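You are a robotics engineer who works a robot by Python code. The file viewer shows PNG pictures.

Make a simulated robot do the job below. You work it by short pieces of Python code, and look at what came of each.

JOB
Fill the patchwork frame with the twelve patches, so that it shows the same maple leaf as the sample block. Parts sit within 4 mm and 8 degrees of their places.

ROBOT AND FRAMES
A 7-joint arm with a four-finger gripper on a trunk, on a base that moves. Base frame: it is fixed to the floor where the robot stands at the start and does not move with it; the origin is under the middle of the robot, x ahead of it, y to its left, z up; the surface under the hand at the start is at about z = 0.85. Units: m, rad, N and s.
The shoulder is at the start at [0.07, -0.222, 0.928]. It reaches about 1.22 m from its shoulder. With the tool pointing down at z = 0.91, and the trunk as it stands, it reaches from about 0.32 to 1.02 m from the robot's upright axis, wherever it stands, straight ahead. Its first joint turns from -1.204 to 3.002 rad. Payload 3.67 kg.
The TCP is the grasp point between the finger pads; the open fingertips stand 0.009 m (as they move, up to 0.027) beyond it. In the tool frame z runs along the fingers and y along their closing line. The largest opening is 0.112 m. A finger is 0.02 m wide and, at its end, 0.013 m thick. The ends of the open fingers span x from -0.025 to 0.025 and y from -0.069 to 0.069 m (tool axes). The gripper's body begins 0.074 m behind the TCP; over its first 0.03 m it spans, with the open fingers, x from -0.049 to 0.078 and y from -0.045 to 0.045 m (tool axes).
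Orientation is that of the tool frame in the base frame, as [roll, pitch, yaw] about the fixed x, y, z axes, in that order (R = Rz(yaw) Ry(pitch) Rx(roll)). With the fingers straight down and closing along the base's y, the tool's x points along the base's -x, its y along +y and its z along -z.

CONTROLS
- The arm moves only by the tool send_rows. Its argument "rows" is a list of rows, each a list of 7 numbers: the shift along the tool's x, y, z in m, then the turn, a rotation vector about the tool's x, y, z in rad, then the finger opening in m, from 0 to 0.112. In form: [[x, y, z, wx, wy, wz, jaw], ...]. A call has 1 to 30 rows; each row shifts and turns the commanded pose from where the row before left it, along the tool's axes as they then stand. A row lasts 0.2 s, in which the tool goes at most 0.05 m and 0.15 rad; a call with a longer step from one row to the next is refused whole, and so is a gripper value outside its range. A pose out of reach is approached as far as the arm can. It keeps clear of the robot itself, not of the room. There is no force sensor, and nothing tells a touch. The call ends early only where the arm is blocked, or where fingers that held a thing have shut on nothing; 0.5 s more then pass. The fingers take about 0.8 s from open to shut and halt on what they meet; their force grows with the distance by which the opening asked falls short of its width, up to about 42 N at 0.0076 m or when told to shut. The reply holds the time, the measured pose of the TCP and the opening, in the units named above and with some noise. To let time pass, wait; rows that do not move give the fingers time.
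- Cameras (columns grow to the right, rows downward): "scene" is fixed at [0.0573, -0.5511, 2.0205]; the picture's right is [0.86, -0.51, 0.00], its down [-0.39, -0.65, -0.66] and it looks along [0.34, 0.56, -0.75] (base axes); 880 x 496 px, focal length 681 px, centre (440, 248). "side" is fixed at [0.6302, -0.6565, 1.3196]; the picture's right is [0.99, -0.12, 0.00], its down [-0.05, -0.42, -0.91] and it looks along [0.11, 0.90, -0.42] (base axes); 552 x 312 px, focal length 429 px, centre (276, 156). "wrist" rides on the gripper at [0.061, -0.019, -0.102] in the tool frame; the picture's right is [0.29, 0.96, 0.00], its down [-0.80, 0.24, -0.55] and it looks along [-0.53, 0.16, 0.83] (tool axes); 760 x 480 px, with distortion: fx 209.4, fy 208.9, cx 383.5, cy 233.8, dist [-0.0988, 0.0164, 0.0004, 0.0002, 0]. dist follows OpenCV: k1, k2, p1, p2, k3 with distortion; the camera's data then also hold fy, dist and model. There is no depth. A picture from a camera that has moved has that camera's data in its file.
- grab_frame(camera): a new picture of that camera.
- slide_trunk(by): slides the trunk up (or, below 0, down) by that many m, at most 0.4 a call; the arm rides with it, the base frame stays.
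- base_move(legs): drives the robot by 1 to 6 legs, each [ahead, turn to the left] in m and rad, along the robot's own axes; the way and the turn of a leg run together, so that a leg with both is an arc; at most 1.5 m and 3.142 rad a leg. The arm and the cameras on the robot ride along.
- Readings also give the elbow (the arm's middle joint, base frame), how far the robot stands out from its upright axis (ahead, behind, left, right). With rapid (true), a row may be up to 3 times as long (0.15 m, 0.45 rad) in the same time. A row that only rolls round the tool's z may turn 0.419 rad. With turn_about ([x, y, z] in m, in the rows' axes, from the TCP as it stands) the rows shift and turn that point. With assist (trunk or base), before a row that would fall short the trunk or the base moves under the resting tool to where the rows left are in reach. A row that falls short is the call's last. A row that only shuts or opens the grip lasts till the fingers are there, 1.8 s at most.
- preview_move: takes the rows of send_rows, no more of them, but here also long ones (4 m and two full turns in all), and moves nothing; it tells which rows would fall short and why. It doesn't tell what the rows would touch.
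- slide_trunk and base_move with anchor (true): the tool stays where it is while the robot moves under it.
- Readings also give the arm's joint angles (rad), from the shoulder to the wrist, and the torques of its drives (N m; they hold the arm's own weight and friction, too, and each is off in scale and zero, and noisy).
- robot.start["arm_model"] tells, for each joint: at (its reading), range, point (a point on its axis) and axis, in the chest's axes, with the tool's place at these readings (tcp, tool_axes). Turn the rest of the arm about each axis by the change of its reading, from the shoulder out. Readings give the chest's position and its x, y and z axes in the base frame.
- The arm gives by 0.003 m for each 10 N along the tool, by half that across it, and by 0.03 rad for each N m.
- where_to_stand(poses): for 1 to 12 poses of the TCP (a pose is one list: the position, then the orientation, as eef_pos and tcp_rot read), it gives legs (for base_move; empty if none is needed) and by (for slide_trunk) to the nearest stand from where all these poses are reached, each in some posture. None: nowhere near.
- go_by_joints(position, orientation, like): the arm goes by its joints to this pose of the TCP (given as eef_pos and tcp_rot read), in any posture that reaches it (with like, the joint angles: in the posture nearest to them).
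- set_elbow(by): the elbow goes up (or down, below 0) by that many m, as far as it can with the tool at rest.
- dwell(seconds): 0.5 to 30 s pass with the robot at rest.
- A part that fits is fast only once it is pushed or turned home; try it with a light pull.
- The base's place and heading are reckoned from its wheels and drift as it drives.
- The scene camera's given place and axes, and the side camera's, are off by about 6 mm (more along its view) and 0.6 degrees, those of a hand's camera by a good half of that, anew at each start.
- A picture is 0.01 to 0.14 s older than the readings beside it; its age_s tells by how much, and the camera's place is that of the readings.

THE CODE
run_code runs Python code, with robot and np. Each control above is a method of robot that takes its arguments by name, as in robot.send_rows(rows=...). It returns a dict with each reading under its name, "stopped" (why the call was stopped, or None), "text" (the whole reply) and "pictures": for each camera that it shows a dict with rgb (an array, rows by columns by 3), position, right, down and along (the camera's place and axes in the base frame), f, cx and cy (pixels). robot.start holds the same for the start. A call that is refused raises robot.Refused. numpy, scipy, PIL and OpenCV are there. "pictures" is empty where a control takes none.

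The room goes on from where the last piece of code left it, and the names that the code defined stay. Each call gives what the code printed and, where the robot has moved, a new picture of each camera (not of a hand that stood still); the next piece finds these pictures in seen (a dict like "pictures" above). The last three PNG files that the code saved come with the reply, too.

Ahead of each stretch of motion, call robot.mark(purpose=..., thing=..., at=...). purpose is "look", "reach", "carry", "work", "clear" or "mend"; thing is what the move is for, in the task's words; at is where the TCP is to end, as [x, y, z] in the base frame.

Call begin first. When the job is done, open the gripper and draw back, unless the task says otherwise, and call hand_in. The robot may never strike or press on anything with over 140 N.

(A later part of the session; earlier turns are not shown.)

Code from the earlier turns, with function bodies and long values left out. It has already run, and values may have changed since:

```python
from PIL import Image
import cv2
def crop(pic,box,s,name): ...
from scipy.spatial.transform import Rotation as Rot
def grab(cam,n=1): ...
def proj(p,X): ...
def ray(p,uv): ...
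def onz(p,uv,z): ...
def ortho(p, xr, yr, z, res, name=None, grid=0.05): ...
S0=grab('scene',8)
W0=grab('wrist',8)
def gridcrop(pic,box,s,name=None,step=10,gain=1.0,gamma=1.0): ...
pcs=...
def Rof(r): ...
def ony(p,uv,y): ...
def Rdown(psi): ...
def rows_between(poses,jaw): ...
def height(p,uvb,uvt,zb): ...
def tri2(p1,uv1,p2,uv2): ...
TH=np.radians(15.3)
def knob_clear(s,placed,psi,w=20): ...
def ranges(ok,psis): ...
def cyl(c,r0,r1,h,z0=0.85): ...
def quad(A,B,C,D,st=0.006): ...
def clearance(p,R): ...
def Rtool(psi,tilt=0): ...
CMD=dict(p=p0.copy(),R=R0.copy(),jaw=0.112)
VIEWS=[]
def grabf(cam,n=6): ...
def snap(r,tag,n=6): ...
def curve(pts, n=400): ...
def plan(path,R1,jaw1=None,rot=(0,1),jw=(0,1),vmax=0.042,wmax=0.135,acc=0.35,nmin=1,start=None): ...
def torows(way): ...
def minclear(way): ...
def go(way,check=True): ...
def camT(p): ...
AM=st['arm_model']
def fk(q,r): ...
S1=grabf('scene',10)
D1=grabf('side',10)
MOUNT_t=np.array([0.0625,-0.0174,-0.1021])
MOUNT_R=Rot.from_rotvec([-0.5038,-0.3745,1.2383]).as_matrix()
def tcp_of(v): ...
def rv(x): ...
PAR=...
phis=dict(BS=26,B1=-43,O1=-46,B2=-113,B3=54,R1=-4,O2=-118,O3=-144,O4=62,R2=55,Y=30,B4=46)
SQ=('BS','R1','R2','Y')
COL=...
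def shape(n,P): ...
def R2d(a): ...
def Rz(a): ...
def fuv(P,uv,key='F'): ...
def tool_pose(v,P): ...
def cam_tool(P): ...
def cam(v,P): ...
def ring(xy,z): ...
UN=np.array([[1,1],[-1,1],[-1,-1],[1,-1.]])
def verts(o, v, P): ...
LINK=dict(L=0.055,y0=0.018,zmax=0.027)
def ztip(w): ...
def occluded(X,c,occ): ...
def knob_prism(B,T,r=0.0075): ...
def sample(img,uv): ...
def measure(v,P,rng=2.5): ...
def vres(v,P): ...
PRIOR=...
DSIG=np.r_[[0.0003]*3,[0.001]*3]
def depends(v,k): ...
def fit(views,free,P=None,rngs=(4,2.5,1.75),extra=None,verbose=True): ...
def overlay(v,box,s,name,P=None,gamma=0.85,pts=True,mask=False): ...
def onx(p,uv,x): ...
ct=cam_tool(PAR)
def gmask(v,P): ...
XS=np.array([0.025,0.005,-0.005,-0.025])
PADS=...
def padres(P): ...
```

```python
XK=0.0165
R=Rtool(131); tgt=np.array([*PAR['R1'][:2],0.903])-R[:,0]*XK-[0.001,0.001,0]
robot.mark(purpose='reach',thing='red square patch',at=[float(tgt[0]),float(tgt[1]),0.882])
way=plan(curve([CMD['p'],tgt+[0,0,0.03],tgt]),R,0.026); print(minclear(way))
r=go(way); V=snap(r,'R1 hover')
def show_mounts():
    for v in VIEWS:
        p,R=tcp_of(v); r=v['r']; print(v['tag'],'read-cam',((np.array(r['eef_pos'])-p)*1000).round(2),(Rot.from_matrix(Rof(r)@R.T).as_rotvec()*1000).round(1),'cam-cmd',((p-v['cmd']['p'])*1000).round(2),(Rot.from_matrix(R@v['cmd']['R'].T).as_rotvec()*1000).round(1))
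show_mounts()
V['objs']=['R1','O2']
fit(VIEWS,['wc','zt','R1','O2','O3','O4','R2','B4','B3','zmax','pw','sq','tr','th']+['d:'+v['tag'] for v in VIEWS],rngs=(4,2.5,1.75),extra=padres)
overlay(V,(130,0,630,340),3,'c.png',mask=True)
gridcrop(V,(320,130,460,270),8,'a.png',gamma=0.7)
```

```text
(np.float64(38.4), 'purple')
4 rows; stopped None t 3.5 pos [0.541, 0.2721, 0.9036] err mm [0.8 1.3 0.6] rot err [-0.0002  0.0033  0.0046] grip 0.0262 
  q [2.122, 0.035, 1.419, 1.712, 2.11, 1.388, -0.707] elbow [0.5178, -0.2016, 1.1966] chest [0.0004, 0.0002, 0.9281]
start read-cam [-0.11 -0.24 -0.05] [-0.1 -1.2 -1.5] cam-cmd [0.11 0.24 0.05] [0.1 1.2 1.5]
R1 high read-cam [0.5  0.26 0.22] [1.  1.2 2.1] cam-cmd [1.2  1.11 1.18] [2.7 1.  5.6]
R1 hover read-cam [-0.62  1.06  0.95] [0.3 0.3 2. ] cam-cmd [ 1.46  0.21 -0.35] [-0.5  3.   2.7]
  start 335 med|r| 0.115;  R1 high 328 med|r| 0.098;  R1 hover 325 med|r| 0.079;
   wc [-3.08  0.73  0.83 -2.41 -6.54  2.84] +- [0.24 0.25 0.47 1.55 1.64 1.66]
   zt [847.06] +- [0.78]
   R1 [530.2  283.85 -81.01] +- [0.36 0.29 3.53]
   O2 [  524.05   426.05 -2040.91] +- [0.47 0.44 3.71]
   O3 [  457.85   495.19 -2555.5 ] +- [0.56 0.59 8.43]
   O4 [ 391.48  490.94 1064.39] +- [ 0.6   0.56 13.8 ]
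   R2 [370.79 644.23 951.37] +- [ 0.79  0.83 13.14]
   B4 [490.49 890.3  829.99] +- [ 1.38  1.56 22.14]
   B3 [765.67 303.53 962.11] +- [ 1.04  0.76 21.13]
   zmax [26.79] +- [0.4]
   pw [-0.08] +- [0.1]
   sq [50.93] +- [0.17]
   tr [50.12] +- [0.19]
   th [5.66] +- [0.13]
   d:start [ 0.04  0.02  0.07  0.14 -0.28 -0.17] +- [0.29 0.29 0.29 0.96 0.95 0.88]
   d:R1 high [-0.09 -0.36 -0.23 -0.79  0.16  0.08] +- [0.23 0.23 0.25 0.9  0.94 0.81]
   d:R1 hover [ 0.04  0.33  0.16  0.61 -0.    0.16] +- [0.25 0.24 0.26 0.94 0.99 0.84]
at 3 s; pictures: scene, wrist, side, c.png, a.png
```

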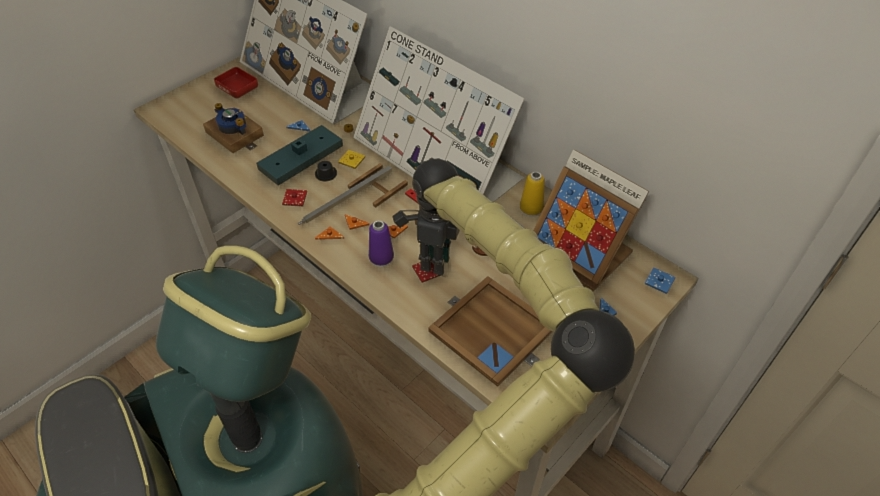

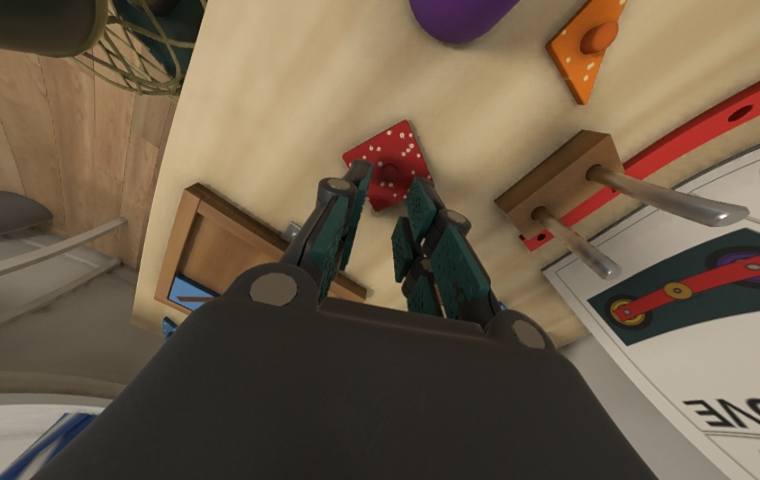

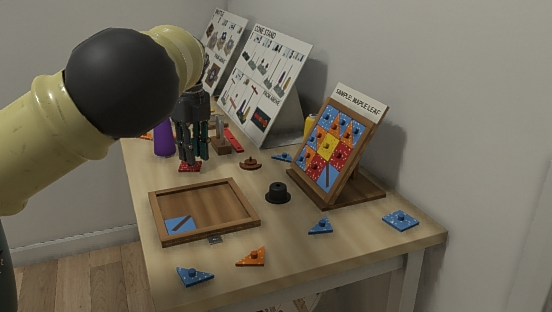

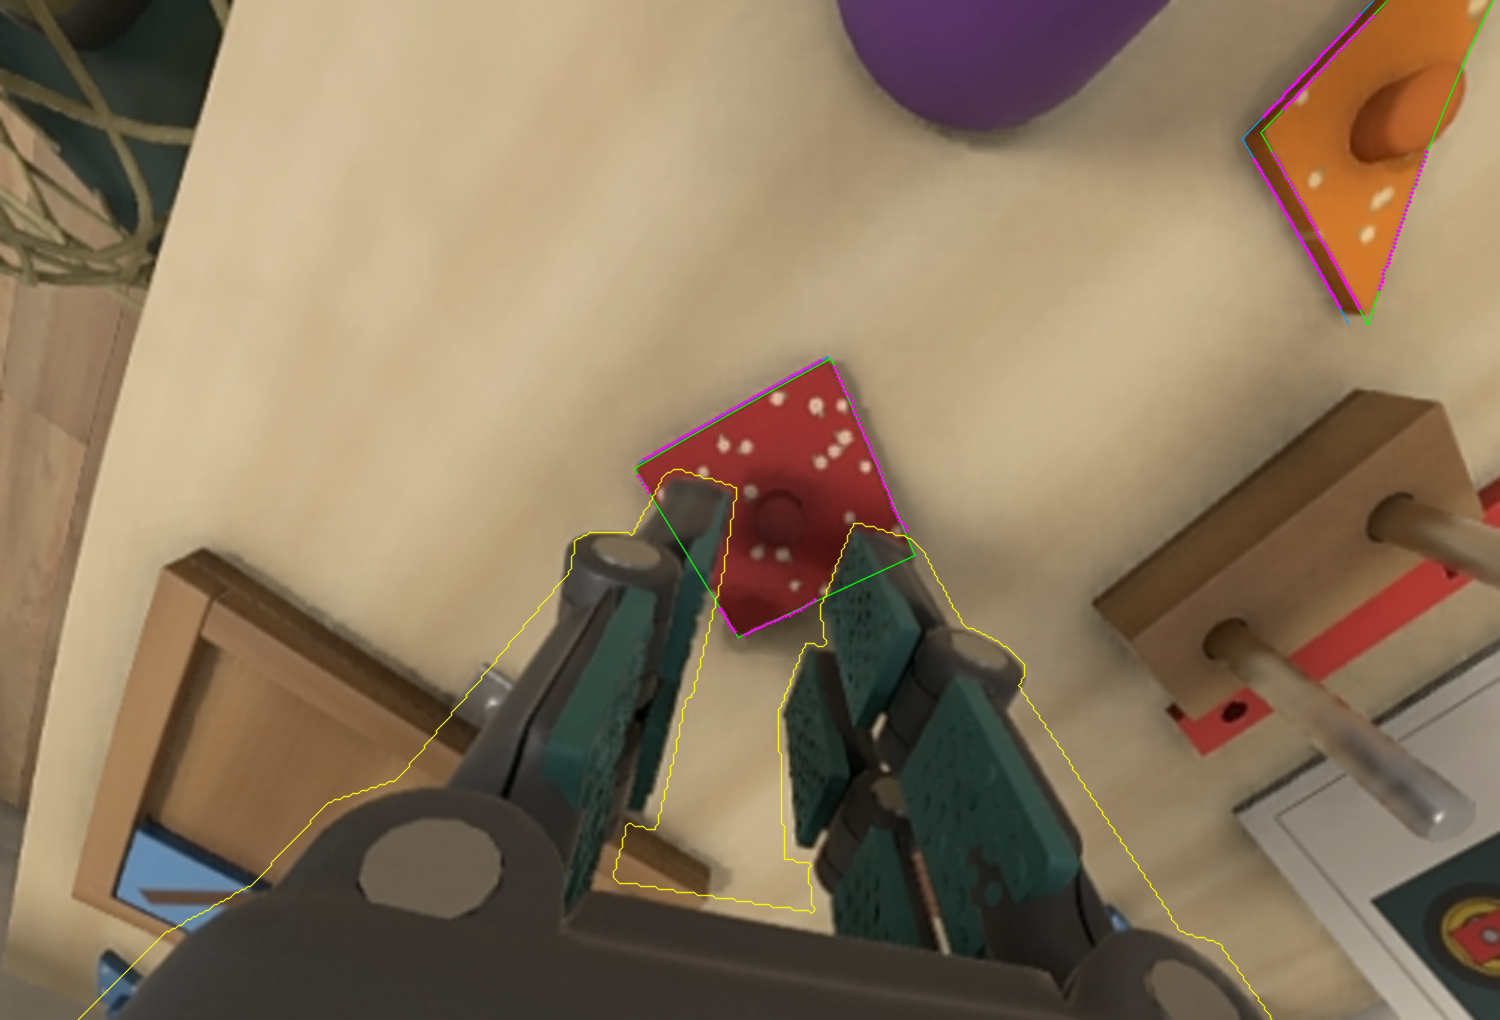

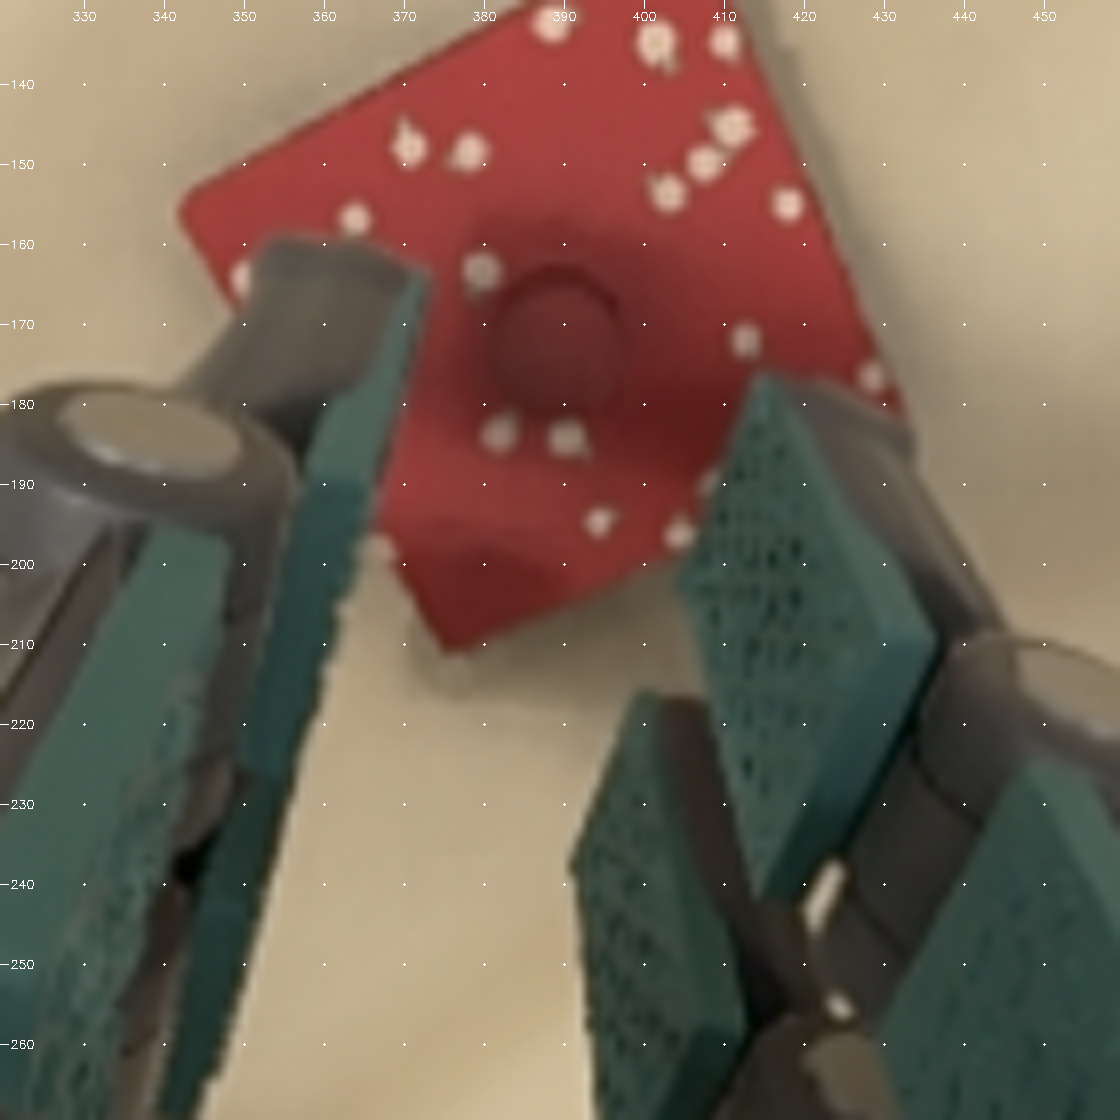

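```python
nan=np.nan
PADS.append((0.0261,np.array([[373.8,163],[nan,nan],[nan,nan],[nan,nan]]),np.array([[414.6,175.2],[403.7,202],[399,215.2],[390.4,238]])))
PAR['F'][:]=[0.567,0.082,TH]
for v in VIEWS: v['objs']=[o for o in v['objs'] if o not in('Fo','Fi','stem')]+['Fo','Fi','stem']
fit(VIEWS,['F'],rngs=(5,3,2))
for n in ('BS','B1','O1','B2'): PAR[n][0]+=0.003
fit([S1],['scene'],rngs=(4,3,2))
fit([S0,S1],['BS','B1','O1','B2','Y'],rngs=(4,3,2))
fit([D1],['side'],rngs=(6,4,3,2))
ALLP=list(pcs)
VIEWS[0]['objs']+=['B2']; VIEWS[1]['objs']+=['B2']
fit(VIEWS+[S0,S1,D1],['wc','scene','side','zt','zmax','pw','sq','tr','th','F','Fin','Fw','Fh','Ff','stem','stemsz']+ALLP+['d:'+v['tag'] for v in VIEWS],rngs=(2.5,1.75,1.75),extra=padres)
overlay(VIEWS[1],(150,120,370,290),6,'a.png'); overlay(VIEWS[2],(140,170,380,320),6,'b.png'); overlay(D1,(130,110,440,300),5,'c.png')
```

```text
start 508 med|r| 0.166;  R1 high 699 med|r| 0.167;  R1 hover 673 med|r| 0.158;
   F [564.85  78.29 264.99] +- [0.06 0.08 0.97]
  S1 733 med|r| 0.222;
   scene [ -0.03   0.82 -14.42   7.01   4.39   1.46] +- [1.23 0.92 1.45 1.05 0.77 0.46]
  S0 247 med|r| 0.09;  S1 735 med|r| 0.209;
   BS [949.32  -3.45 445.82] +- [ 0.22  0.18 11.29]
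   B1 [ 792.88   -6.93 -730.95] +- [ 0.34  0.3  13.53]
   O1 [ 658.09  -86.48 -888.62] +- [ 0.34  0.27 14.54]
   B2 [  556.87  -120.5  -1965.76] +- [ 0.3   0.22 11.61]
   Y [551.49 699.12 580.29] +- [ 0.44  0.46 27.71]
  D1 722 med|r| 0.199;
   side [ -9.85 -15.21  -7.36   1.13   5.87  -5.02] +- [0.81 0.39 0.73 0.73 0.9  0.49]
  start 547 med|r| 0.123;  R1 high 773 med|r| 0.111;  R1 hover 681 med|r| 0.122;  S0 248 med|r| 0.122;  S1 736 med|r| 0.113;  D1 797 med|r| 0.128;
   wc [-3.47  0.76  0.67  0.23 -5.82  1.64] +- [0.18 0.18 0.46 1.11 1.12 1.34]
   scene [-0.91 10.59 -7.97  0.91  7.79  0.42] +- [2.25 1.84 2.86 1.67 1.6  1.33]
   side [ -6.59 -13.53  -2.58  -2.97   2.71  -3.34] +- [1.84 1.65 1.46 1.03 1.74 1.02]
   zt [847.9] +- [0.63]
   zmax [26.78] +- [0.4]
   pw [-0.1] +- [0.09]
   sq [50.65] +- [0.11]
   tr [49.95] +- [0.14]
   th [5.59] +- [0.09]
   F [564.49  80.06 269.29] +- [0.45 0.44 1.88]
   Fin [157.5] +- [0.31]
   Fw [14.09] +- [0.11]
   Fh [14.76] +- [0.12]
   Ff [8.27] +- [0.13]
   stem [ 51.73 -51.95] +- [0.17 0.15]
   stemsz [50.61] +- [0.16]
   BS [949.87  -2.25 443.27] +- [ 1.07  0.99 10.09]
   B1 [ 793.62   -5.49 -728.98] +- [ 0.85  0.8  10.77]
   O1 [ 659.03  -84.81 -888.4 ] +- [0.77 0.74 9.96]
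   B2 [  557.02  -118.37 -1959.99] +- [0.71 0.72 6.39]
   B3 [764.65 303.99 966.1 ] +- [ 0.69  0.59 15.32]
   R1 [529.73 283.95 -79.68] +- [0.29 0.23 3.35]
   O2 [  523.48   425.71 -2040.34] +- [0.37 0.31 3.58]
   O3 [  457.21   494.74 -2551.78] +- [0.46 0.41 7.95]
   O4 [ 391.07  490.29 1068.58] +- [ 0.5   0.42 11.38]
   R2 [370.12 643.19 953.76] +- [ 0.65  0.57 11.15]
   Y [550.48 696.85 586.65] +- [ 0.87  0.8  26.79]
   B4 [488.88 888.41 836.78] +- [ 1.07  0.98 17.04]
   d:start [ 0.23  0.12  0.3  -0.67 -1.38  0.15] +- [0.27 0.26 0.28 0.82 0.83 0.66]
   d:R1 high [-0.01 -0.48 -0.63  0.66  0.35  0.43] +- [0.21 0.21 0.2  0.69 0.9  0.64]
   d:R1 hover [-0.21  0.36  0.34  0.41  0.47  0.02] +- [0.23 0.21 0.24 0.71 0.92 0.66]
at 3 s; pictures: a.png, b.png, c.png
```

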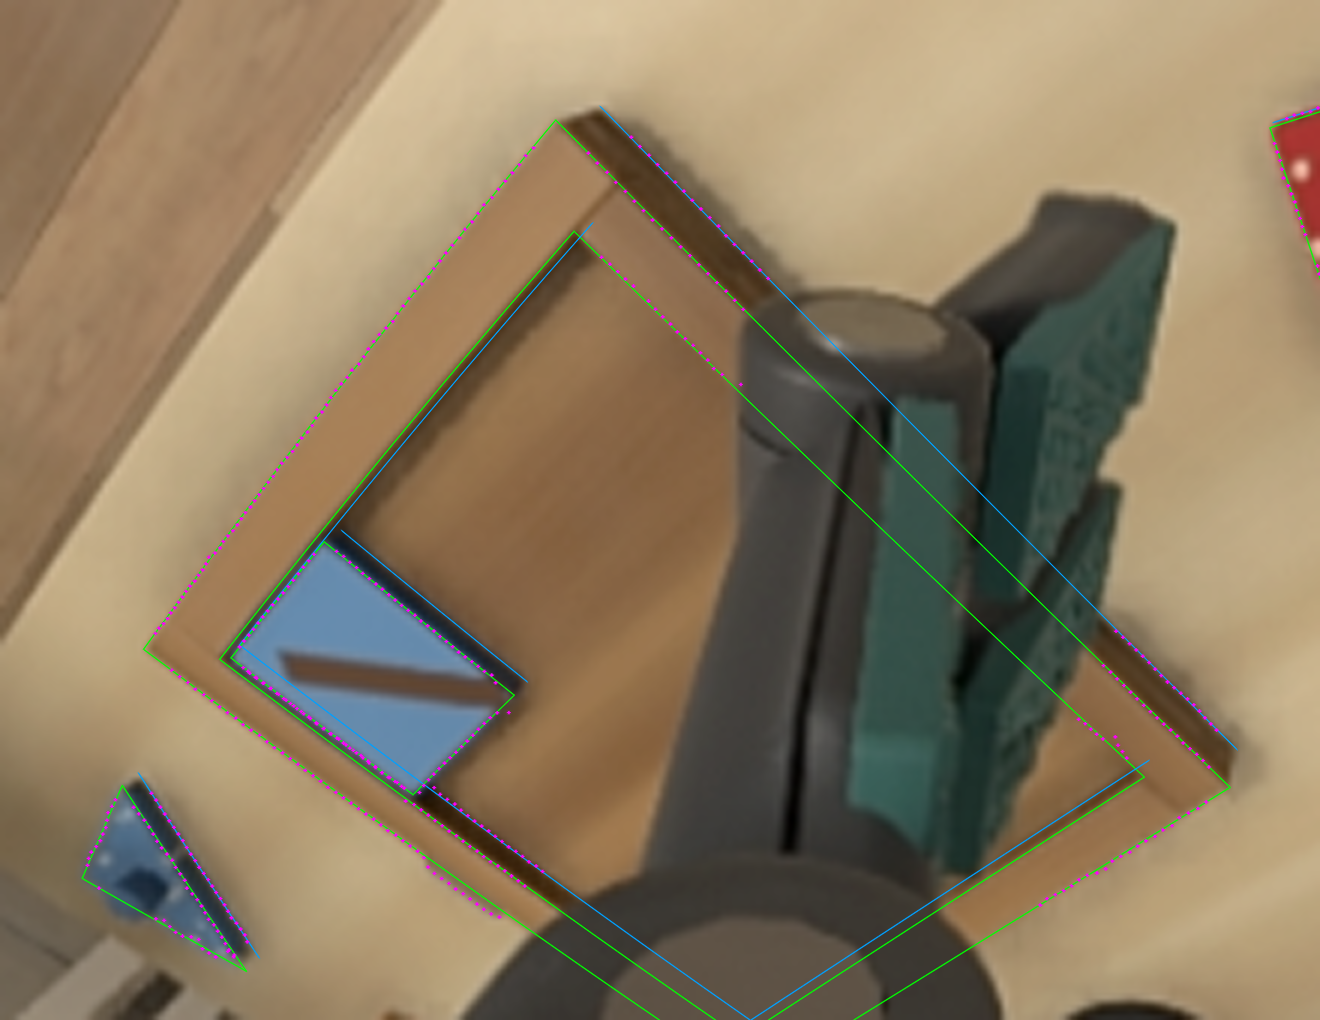

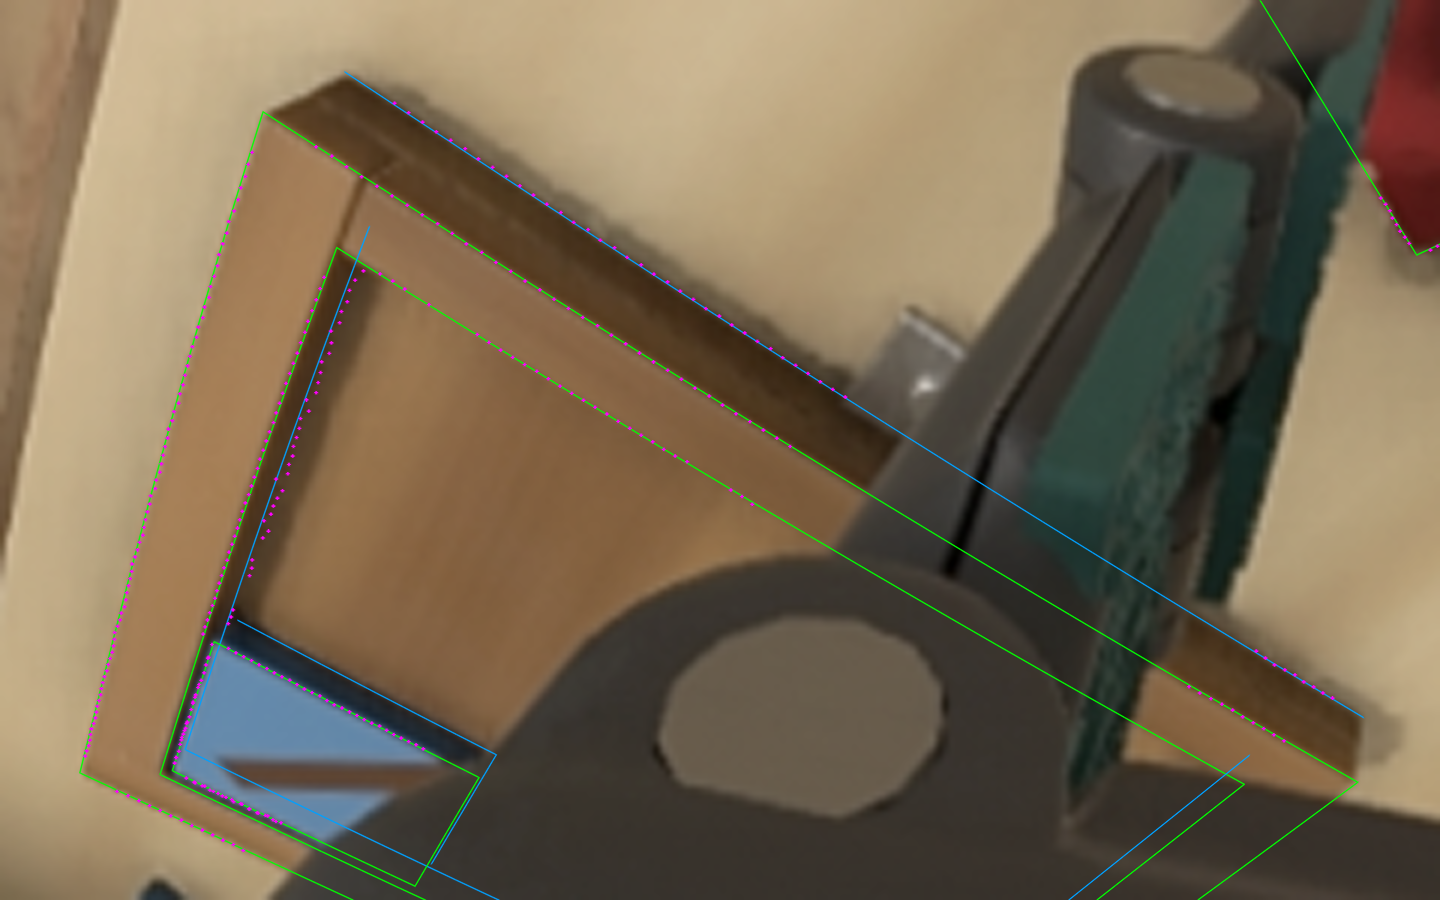

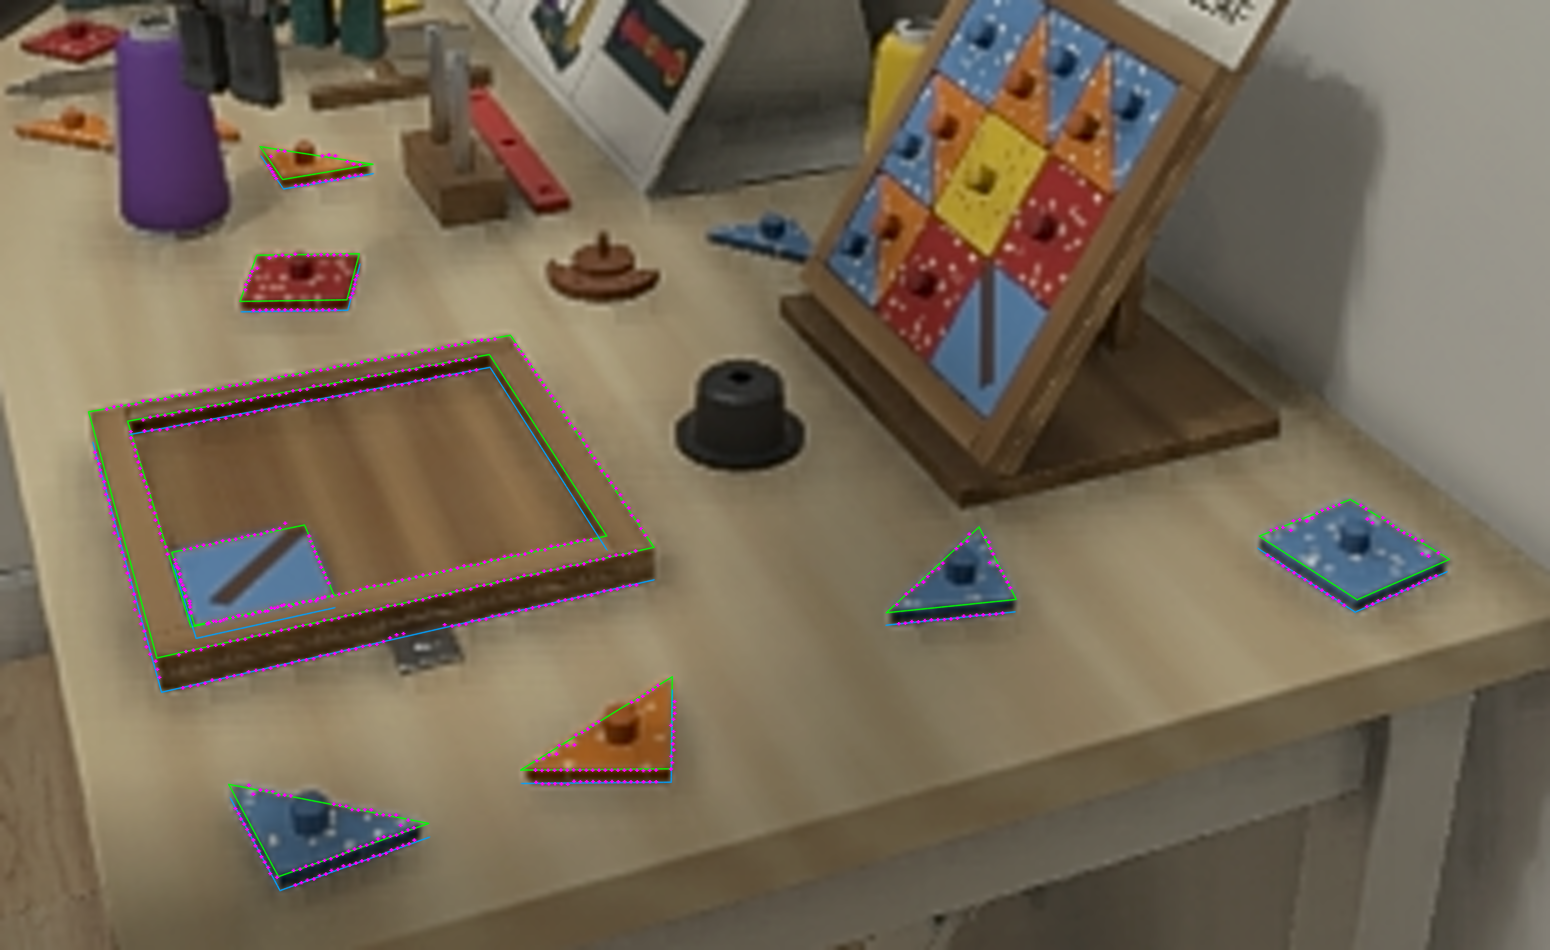

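```python
def tcp_avg(v):
    p,R=tcp_of(v); r=v['r']; R2=Rof(r)
    return (p+np.array(r['eef_pos']))/2, R@rv(Rot.from_matrix(R.T@R2).as_rotvec()/2)
for v in VIEWS: v['tcp']=tcp_avg(v)
_snap=snap
def snap(r,tag,n=6):
    v=_snap(r,tag,n); v['tcp']=tcp_avg(v); v['objs']=[]; PAR['d:'+tag]=np.zeros(6); return v
DSIG[:]=np.r_[[0.0004]*3,[0.0012]*3]
PRIOR['sq']=([0.0508],[0.0001]); PRIOR['tr']=([0.04995],[0.00015])
BAV=VIEWS[:]+[S0,S1,D1]
GLOB=['wc','scene','side','zt','zmax','pw','sq','tr','th','F','Fin','Fw','Fh','Ff','stem','stemsz']
fit(BAV,GLOB+ALLP+['d:'+v['tag'] for v in VIEWS],rngs=(1.75,1.75),extra=padres,verbose=False)
for k in GLOB+['R1']: print(k,(PAR[k]*1000).round(2))
def track():
    for v in VIEWS[-8:]:
        p,R=tool_pose(v,PAR); print(v['tag'],'true-cmd',((p-v['cmd']['p'])*1000).round(2),(Rot.from_matrix(R@v['cmd']['R'].T).as_rotvec()*1000).round(1),'d',(PAR['d:'+v['tag']]*1000).round(2))
track()
def corrected(v,p,R):
    pa,Ra=tool_pose(v,PAR); return p-(pa-v['cmd']['p']), v['cmd']['R']@Ra.T@R
ZG=0.8808
R=Rtool(131); pg=np.array([*PAR['R1'][:2],ZG])-R[:,0]*XK
pc,Rc=corrected(V,pg,R); print(pc-CMD['p'])
way=plan(curve([CMD['p'],pc+[0,0,0.01],pc]),Rc,vmax=0.012,acc=0.6)
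r=go(way); V=snap(r,'R1 down'); V['objs']=['R1','Fo']
fit([V],['d:R1 down'],rngs=(3,2,1.75)); track()
p,R=tool_pose(V,PAR); print('knob base in tool',R.T@(np.array([*PAR['R1'][:2],PAR['zt'][0]+PAR['th'][0]])-p))
overlay(V,(300,100,480,270),7,'a.png')
```

```text
wc [-3.52  0.76  0.66  0.51 -5.66  1.65]
scene [-0.27 10.85 -8.81  1.21  7.38  0.15]
side [ -6.29 -12.59  -2.71  -2.91   2.29  -3.57]
zt [848.14]
zmax [26.77]
pw [-0.1]
sq [50.73]
tr [49.96]
th [5.56]
F [564.47  80.45 270.15]
Fin [157.36]
Fw [14.09]
Fh [14.77]
Ff [8.31]
stem [ 51.68 -51.9 ]
stemsz [50.56]
R1 [529.65 284.21 -79.06]
start true-cmd [0.29 0.45 0.44] [-0.4 -0.6  1.9] d [ 0.24  0.33  0.42 -0.46 -1.21  1.13]
R1 high true-cmd [1.23 0.8  0.75] [3.6 2.1 6.6] d [-0.22 -0.44 -0.53  0.38  0.5   0.01]
R1 hover true-cmd [1.15 0.84 0.26] [-0.1  3.6  3.4] d [-0.    0.11  0.13  0.27  0.41 -0.25]
[-0.00084  0.00008 -0.02246]
3 rows; stopped None t 4.5 pos [0.5403, 0.2714, 0.8845] err mm [1.  0.5 4. ] rot err [0.0002 0.0017 0.005 ] grip 0.0262 
  q [2.108, 0.031, 1.401, 1.731, 2.086, 1.36, -0.689] elbow [0.5219, -0.2025, 1.1886] chest [0.0005, -0.0, 0.9283]
  R1 down 280 med|r| 0.1;
   d:R1 down [ 0.08 -0.11 -0.33  0.66 -0.09  0.84] +- [0.08 0.07 0.14 0.67 1.09 0.54]
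start true-cmd [0.29 0.45 0.44] [-0.4 -0.6  1.9] d [ 0.24  0.33  0.42 -0.46 -1.21  1.13]
R1 high true-cmd [1.23 0.8  0.75] [3.6 2.1 6.6] d [-0.22 -0.44 -0.53  0.38  0.5   0.01]
R1 hover true-cmd [1.15 0.84 0.26] [-0.1  3.6  3.4] d [-0.    0.11  0.13  0.27  0.41 -0.25]
R1 down true-cmd [1.07 0.27 3.26] [1.2 0.9 4.5] d [ 0.08 -0.11 -0.33  0.66 -0.09  0.84]
knob base in tool [0.0169  0.00037 0.03009]
at 4 s; pictures: scene, wrist, side, a.png
```

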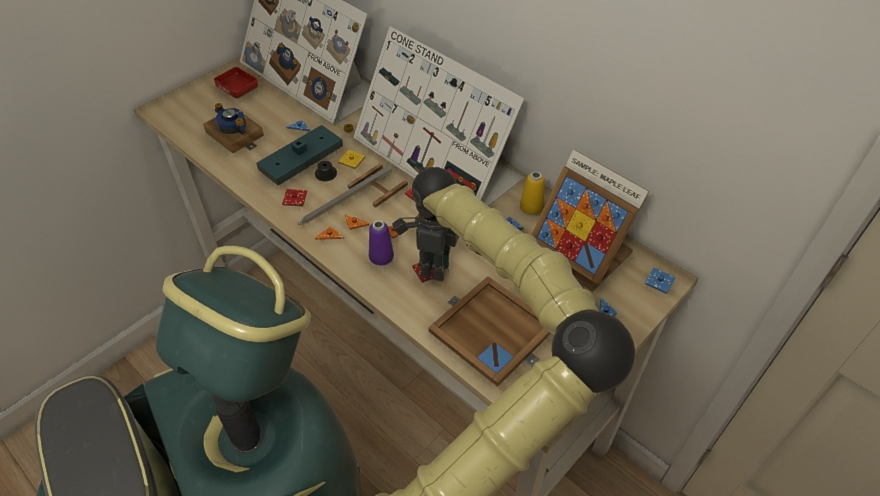

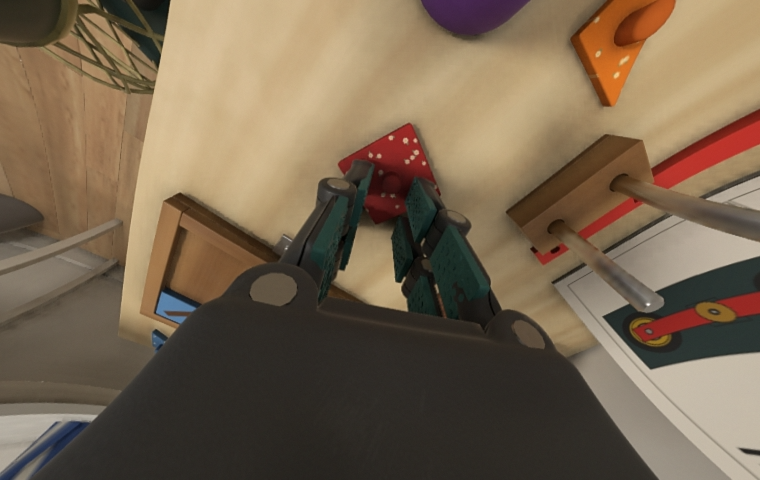

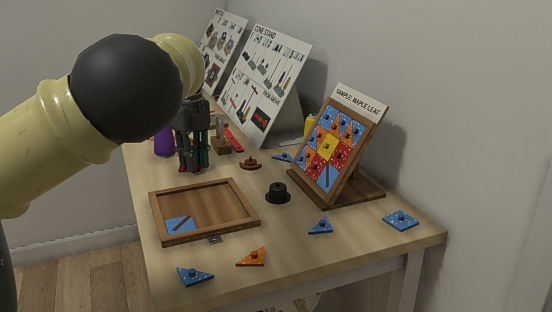

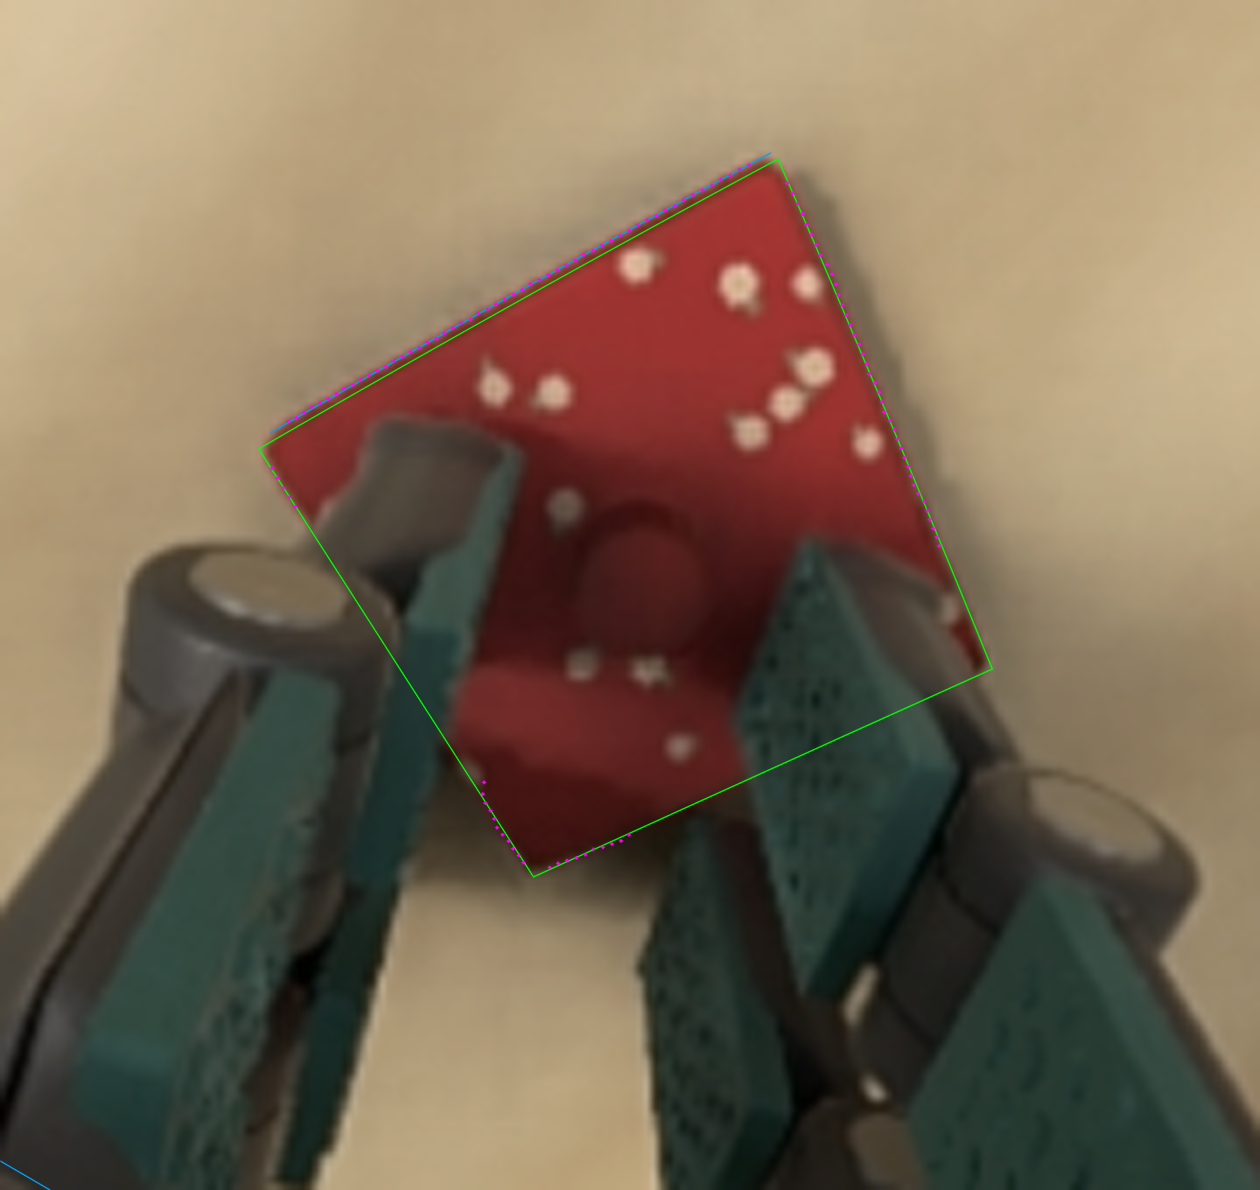

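```python
def jac(r):
    q=r['joint angles']; T=np.eye(4); ax=[];pt=[]
    for a,p_,x,qq in zip(AM['at'],AM['point'],AM['axis'],q):
        x=np.array(x)/np.linalg.norm(x); ax.append(T[:3,:3]@x); pt.append(T[:3,:3]@p_+T[:3,3])
        Q=rv(x*(qq-a)); E=np.eye(4); E[:3,:3]=Q; E[:3,3]=np.array(p_)-Q@p_; T=T@E
    e=T[:3,:3]@AM['tcp']+T[:3,3]; return np.array([np.r_[np.cross(a,e-p),a] for a,p in zip(ax,pt)]).T
for v in VIEWS: print(v['tag'],v['r']['joint torques'],'Jz',jac(v['r'])[2].round(2),'fk',fk(v['r']['joint angles'],v['r'])[0],v['r']['eef_pos'],tcp_of(v)[0],v['cmd']['p'])
print(tcp_of(seen['wrist'])[0]); print(r['text']); print(torows.__name__, [w[0] for w in way])
D=grabf('side',10); gridcrop(D,(160,120,225,185),16,'a.png',gamma=0.7)
S=grabf('scene',10); gridcrop(S,(400,240,460,295),16,'b.png',gamma=0.7)
```

```text
start [29.35, 20.26, 14.27, -9.27, 0.05, 0.12, -0.01] Jz [ 0.32  0.39  0.38 -0.25 -0.    0.   -0.  ] fk [0.39212 0.39672 1.19692] [0.3927, 0.3962, 1.1975] [0.39281 0.39644 1.19755] [0.3927 0.3962 1.1975]
R1 high [38.28, 11.33, 16.49, -10.03, -0.02, 0.11, -0.07] Jz [ 0.46  0.28  0.43 -0.27  0.   -0.    0.  ] fk [0.53261 0.275   0.99043] [0.5332, 0.2753, 0.9914] [0.5327  0.27504 0.99118] [0.5315  0.27392 0.99   ]
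R1 hover [37.84, 11.57, 16.63, -8.98, -0.02, 0.04, -0.06] Jz [ 0.47  0.26  0.44 -0.25  0.    0.   -0.  ] fk [0.54189 0.27197 0.90531] [0.541, 0.2721, 0.9036] [0.54162 0.27104 0.90265] [0.54016 0.27083 0.903  ]
R1 down [34.47, 8.44, 14.51, -6.45, 0.26, -0.29, 0.08] Jz [ 0.47  0.25  0.44 -0.24 -0.    0.    0.  ] fk [0.54096 0.27222 0.88543] [0.5403, 0.2714, 0.8845] [0.54033 0.27118 0.88375] [0.53933 0.27091 0.88054]
[0.54033 0.27118 0.88375]
time_s: 4.5
eef_pos: [0.5403, 0.2714, 0.8845]
tcp_rot: [3.14, 0.001, 2.288]
grip_width: 0.0262
joint angles: [2.108, 0.031, 1.401, 1.731, 2.086, 1.36, -0.689]
joint torques: [34.47, 8.44, 14.51, -6.45, 0.26, -0.29, 0.08]
elbow: [0.5219, -0.2025, 1.1886]
joints allow a turn about the tool's z of: [4.189, -2.443]
trunk travel left (down, up): [-0.376, 0.464]
robot x, y, heading: [0.0055, -0.0031, 0.003]
stands out: [0.623, 0.28, 0.326, 0.3]
chest position: [0.0005, -0.0, 0.9283]
chest axes: [[1.0, 0.0, 0.0], [0.0, 1.0, 0.0002], [0.0, -0.0002, 1.0]]
torows [array([0.53979, 0.27087, 0.89688]), array([0.5394 , 0.2709 , 0.88667]), array([0.53933, 0.27091, 0.88054])]
at 4 s; pictures: a.png, b.png
```

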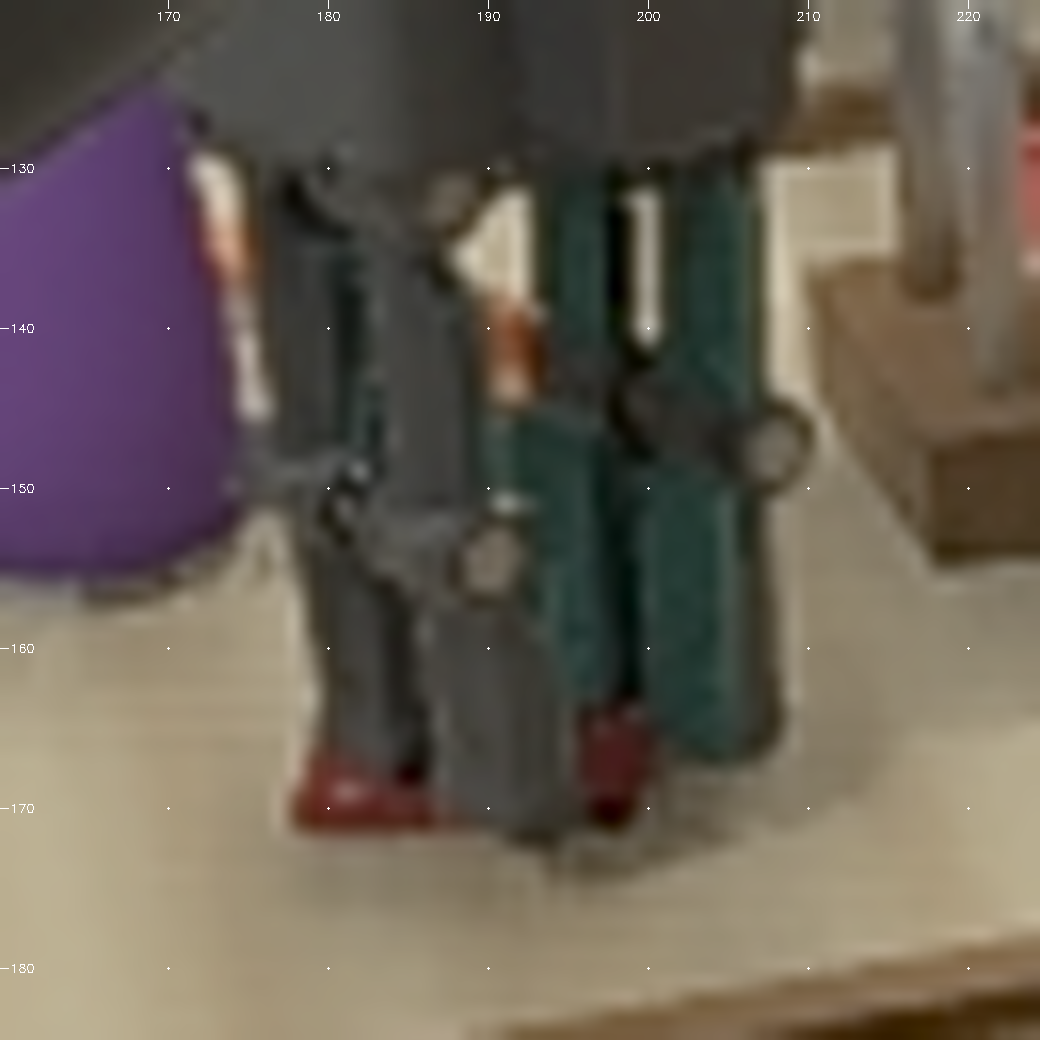

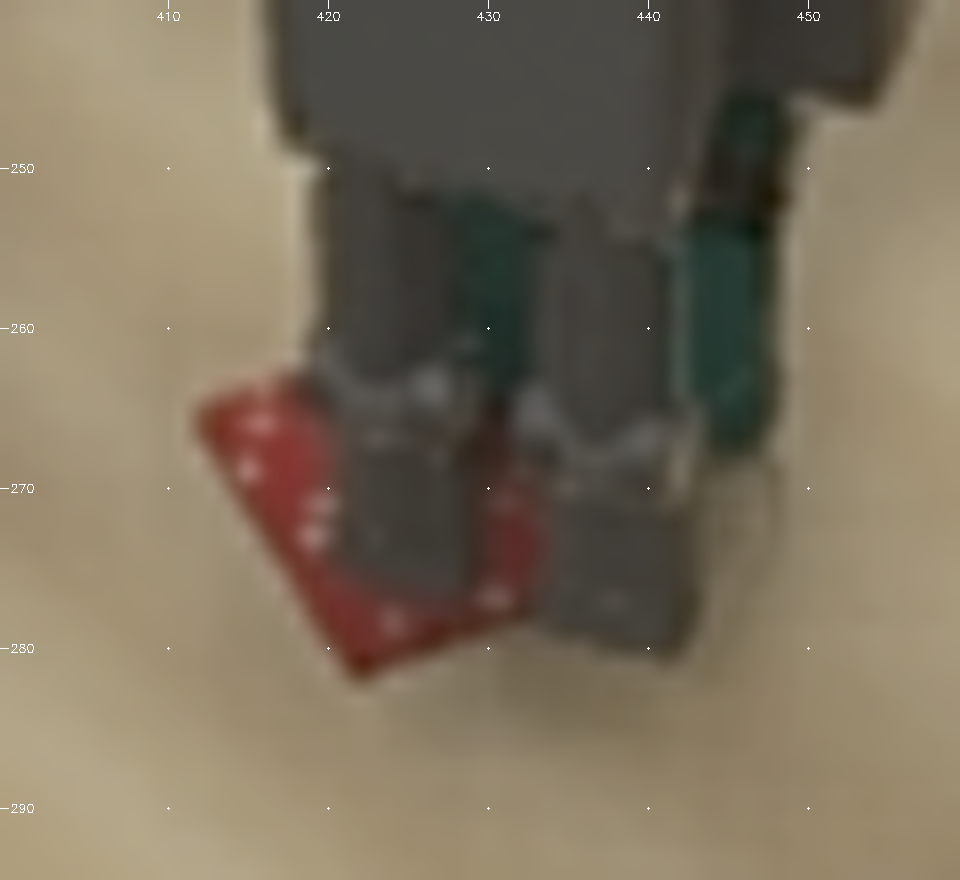

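```python
def draw_fingers(pic,v,box,s,name):
    im=gridcrop(pic,box,s,step=1000,gamma=0.7); c=cam(pic,PAR); p,R=tool_pose(v,PAR); w=v['r']['grip_width']; o0=np.array(box[:2])
    f=lambda uv:np.round(((uv-o0+0.5)*s-0.5)*16).astype(np.int32)
    for sg in (1,-1):
        for xa,xb in ((0.005,0.025),(-0.025,-0.005)):
            X=np.array([[xa,sg*w/2,ztip(w)],[xb,sg*w/2,ztip(w)],[xb,sg*(w/2+0.013),ztip(w)],[xa,sg*(w/2+0.013),ztip(w)]])@R.T+p
            cv2.polylines(im,[f(proj(c,X))],True,(255,255,0),1,cv2.LINE_AA,4)
        for x in (-0.027,0.027):
            q=f(proj(c,p+R@[x,sg*(w/2+0.012),ztip(w)-0.0495])); cv2.circle(im,(int(q[0]),int(q[1])),40,(255,0,255),-1,cv2.LINE_AA,4)
    B,T=verts('R1',v,PAR); cv2.polylines(im,[f(proj(c,T))],True,(0,255,0),1,cv2.LINE_AA,4)
    Image.fromarray(im).save(name)
draw_fingers(D,VIEWS[3],(165,135,220,180),20,'a.png'); draw_fingers(D1,VIEWS[1],(155,90,215,140),20,'b.png'); draw_fingers(S1,VIEWS[1],(405,215,455,260),20,'c.png')
# knob size from the side view of O2
v=VIEWS[3]; gridcrop(v,(565,0,685,110),9,'d.png')
```

```text
at 4 s; pictures: b.png, c.png, d.png
```

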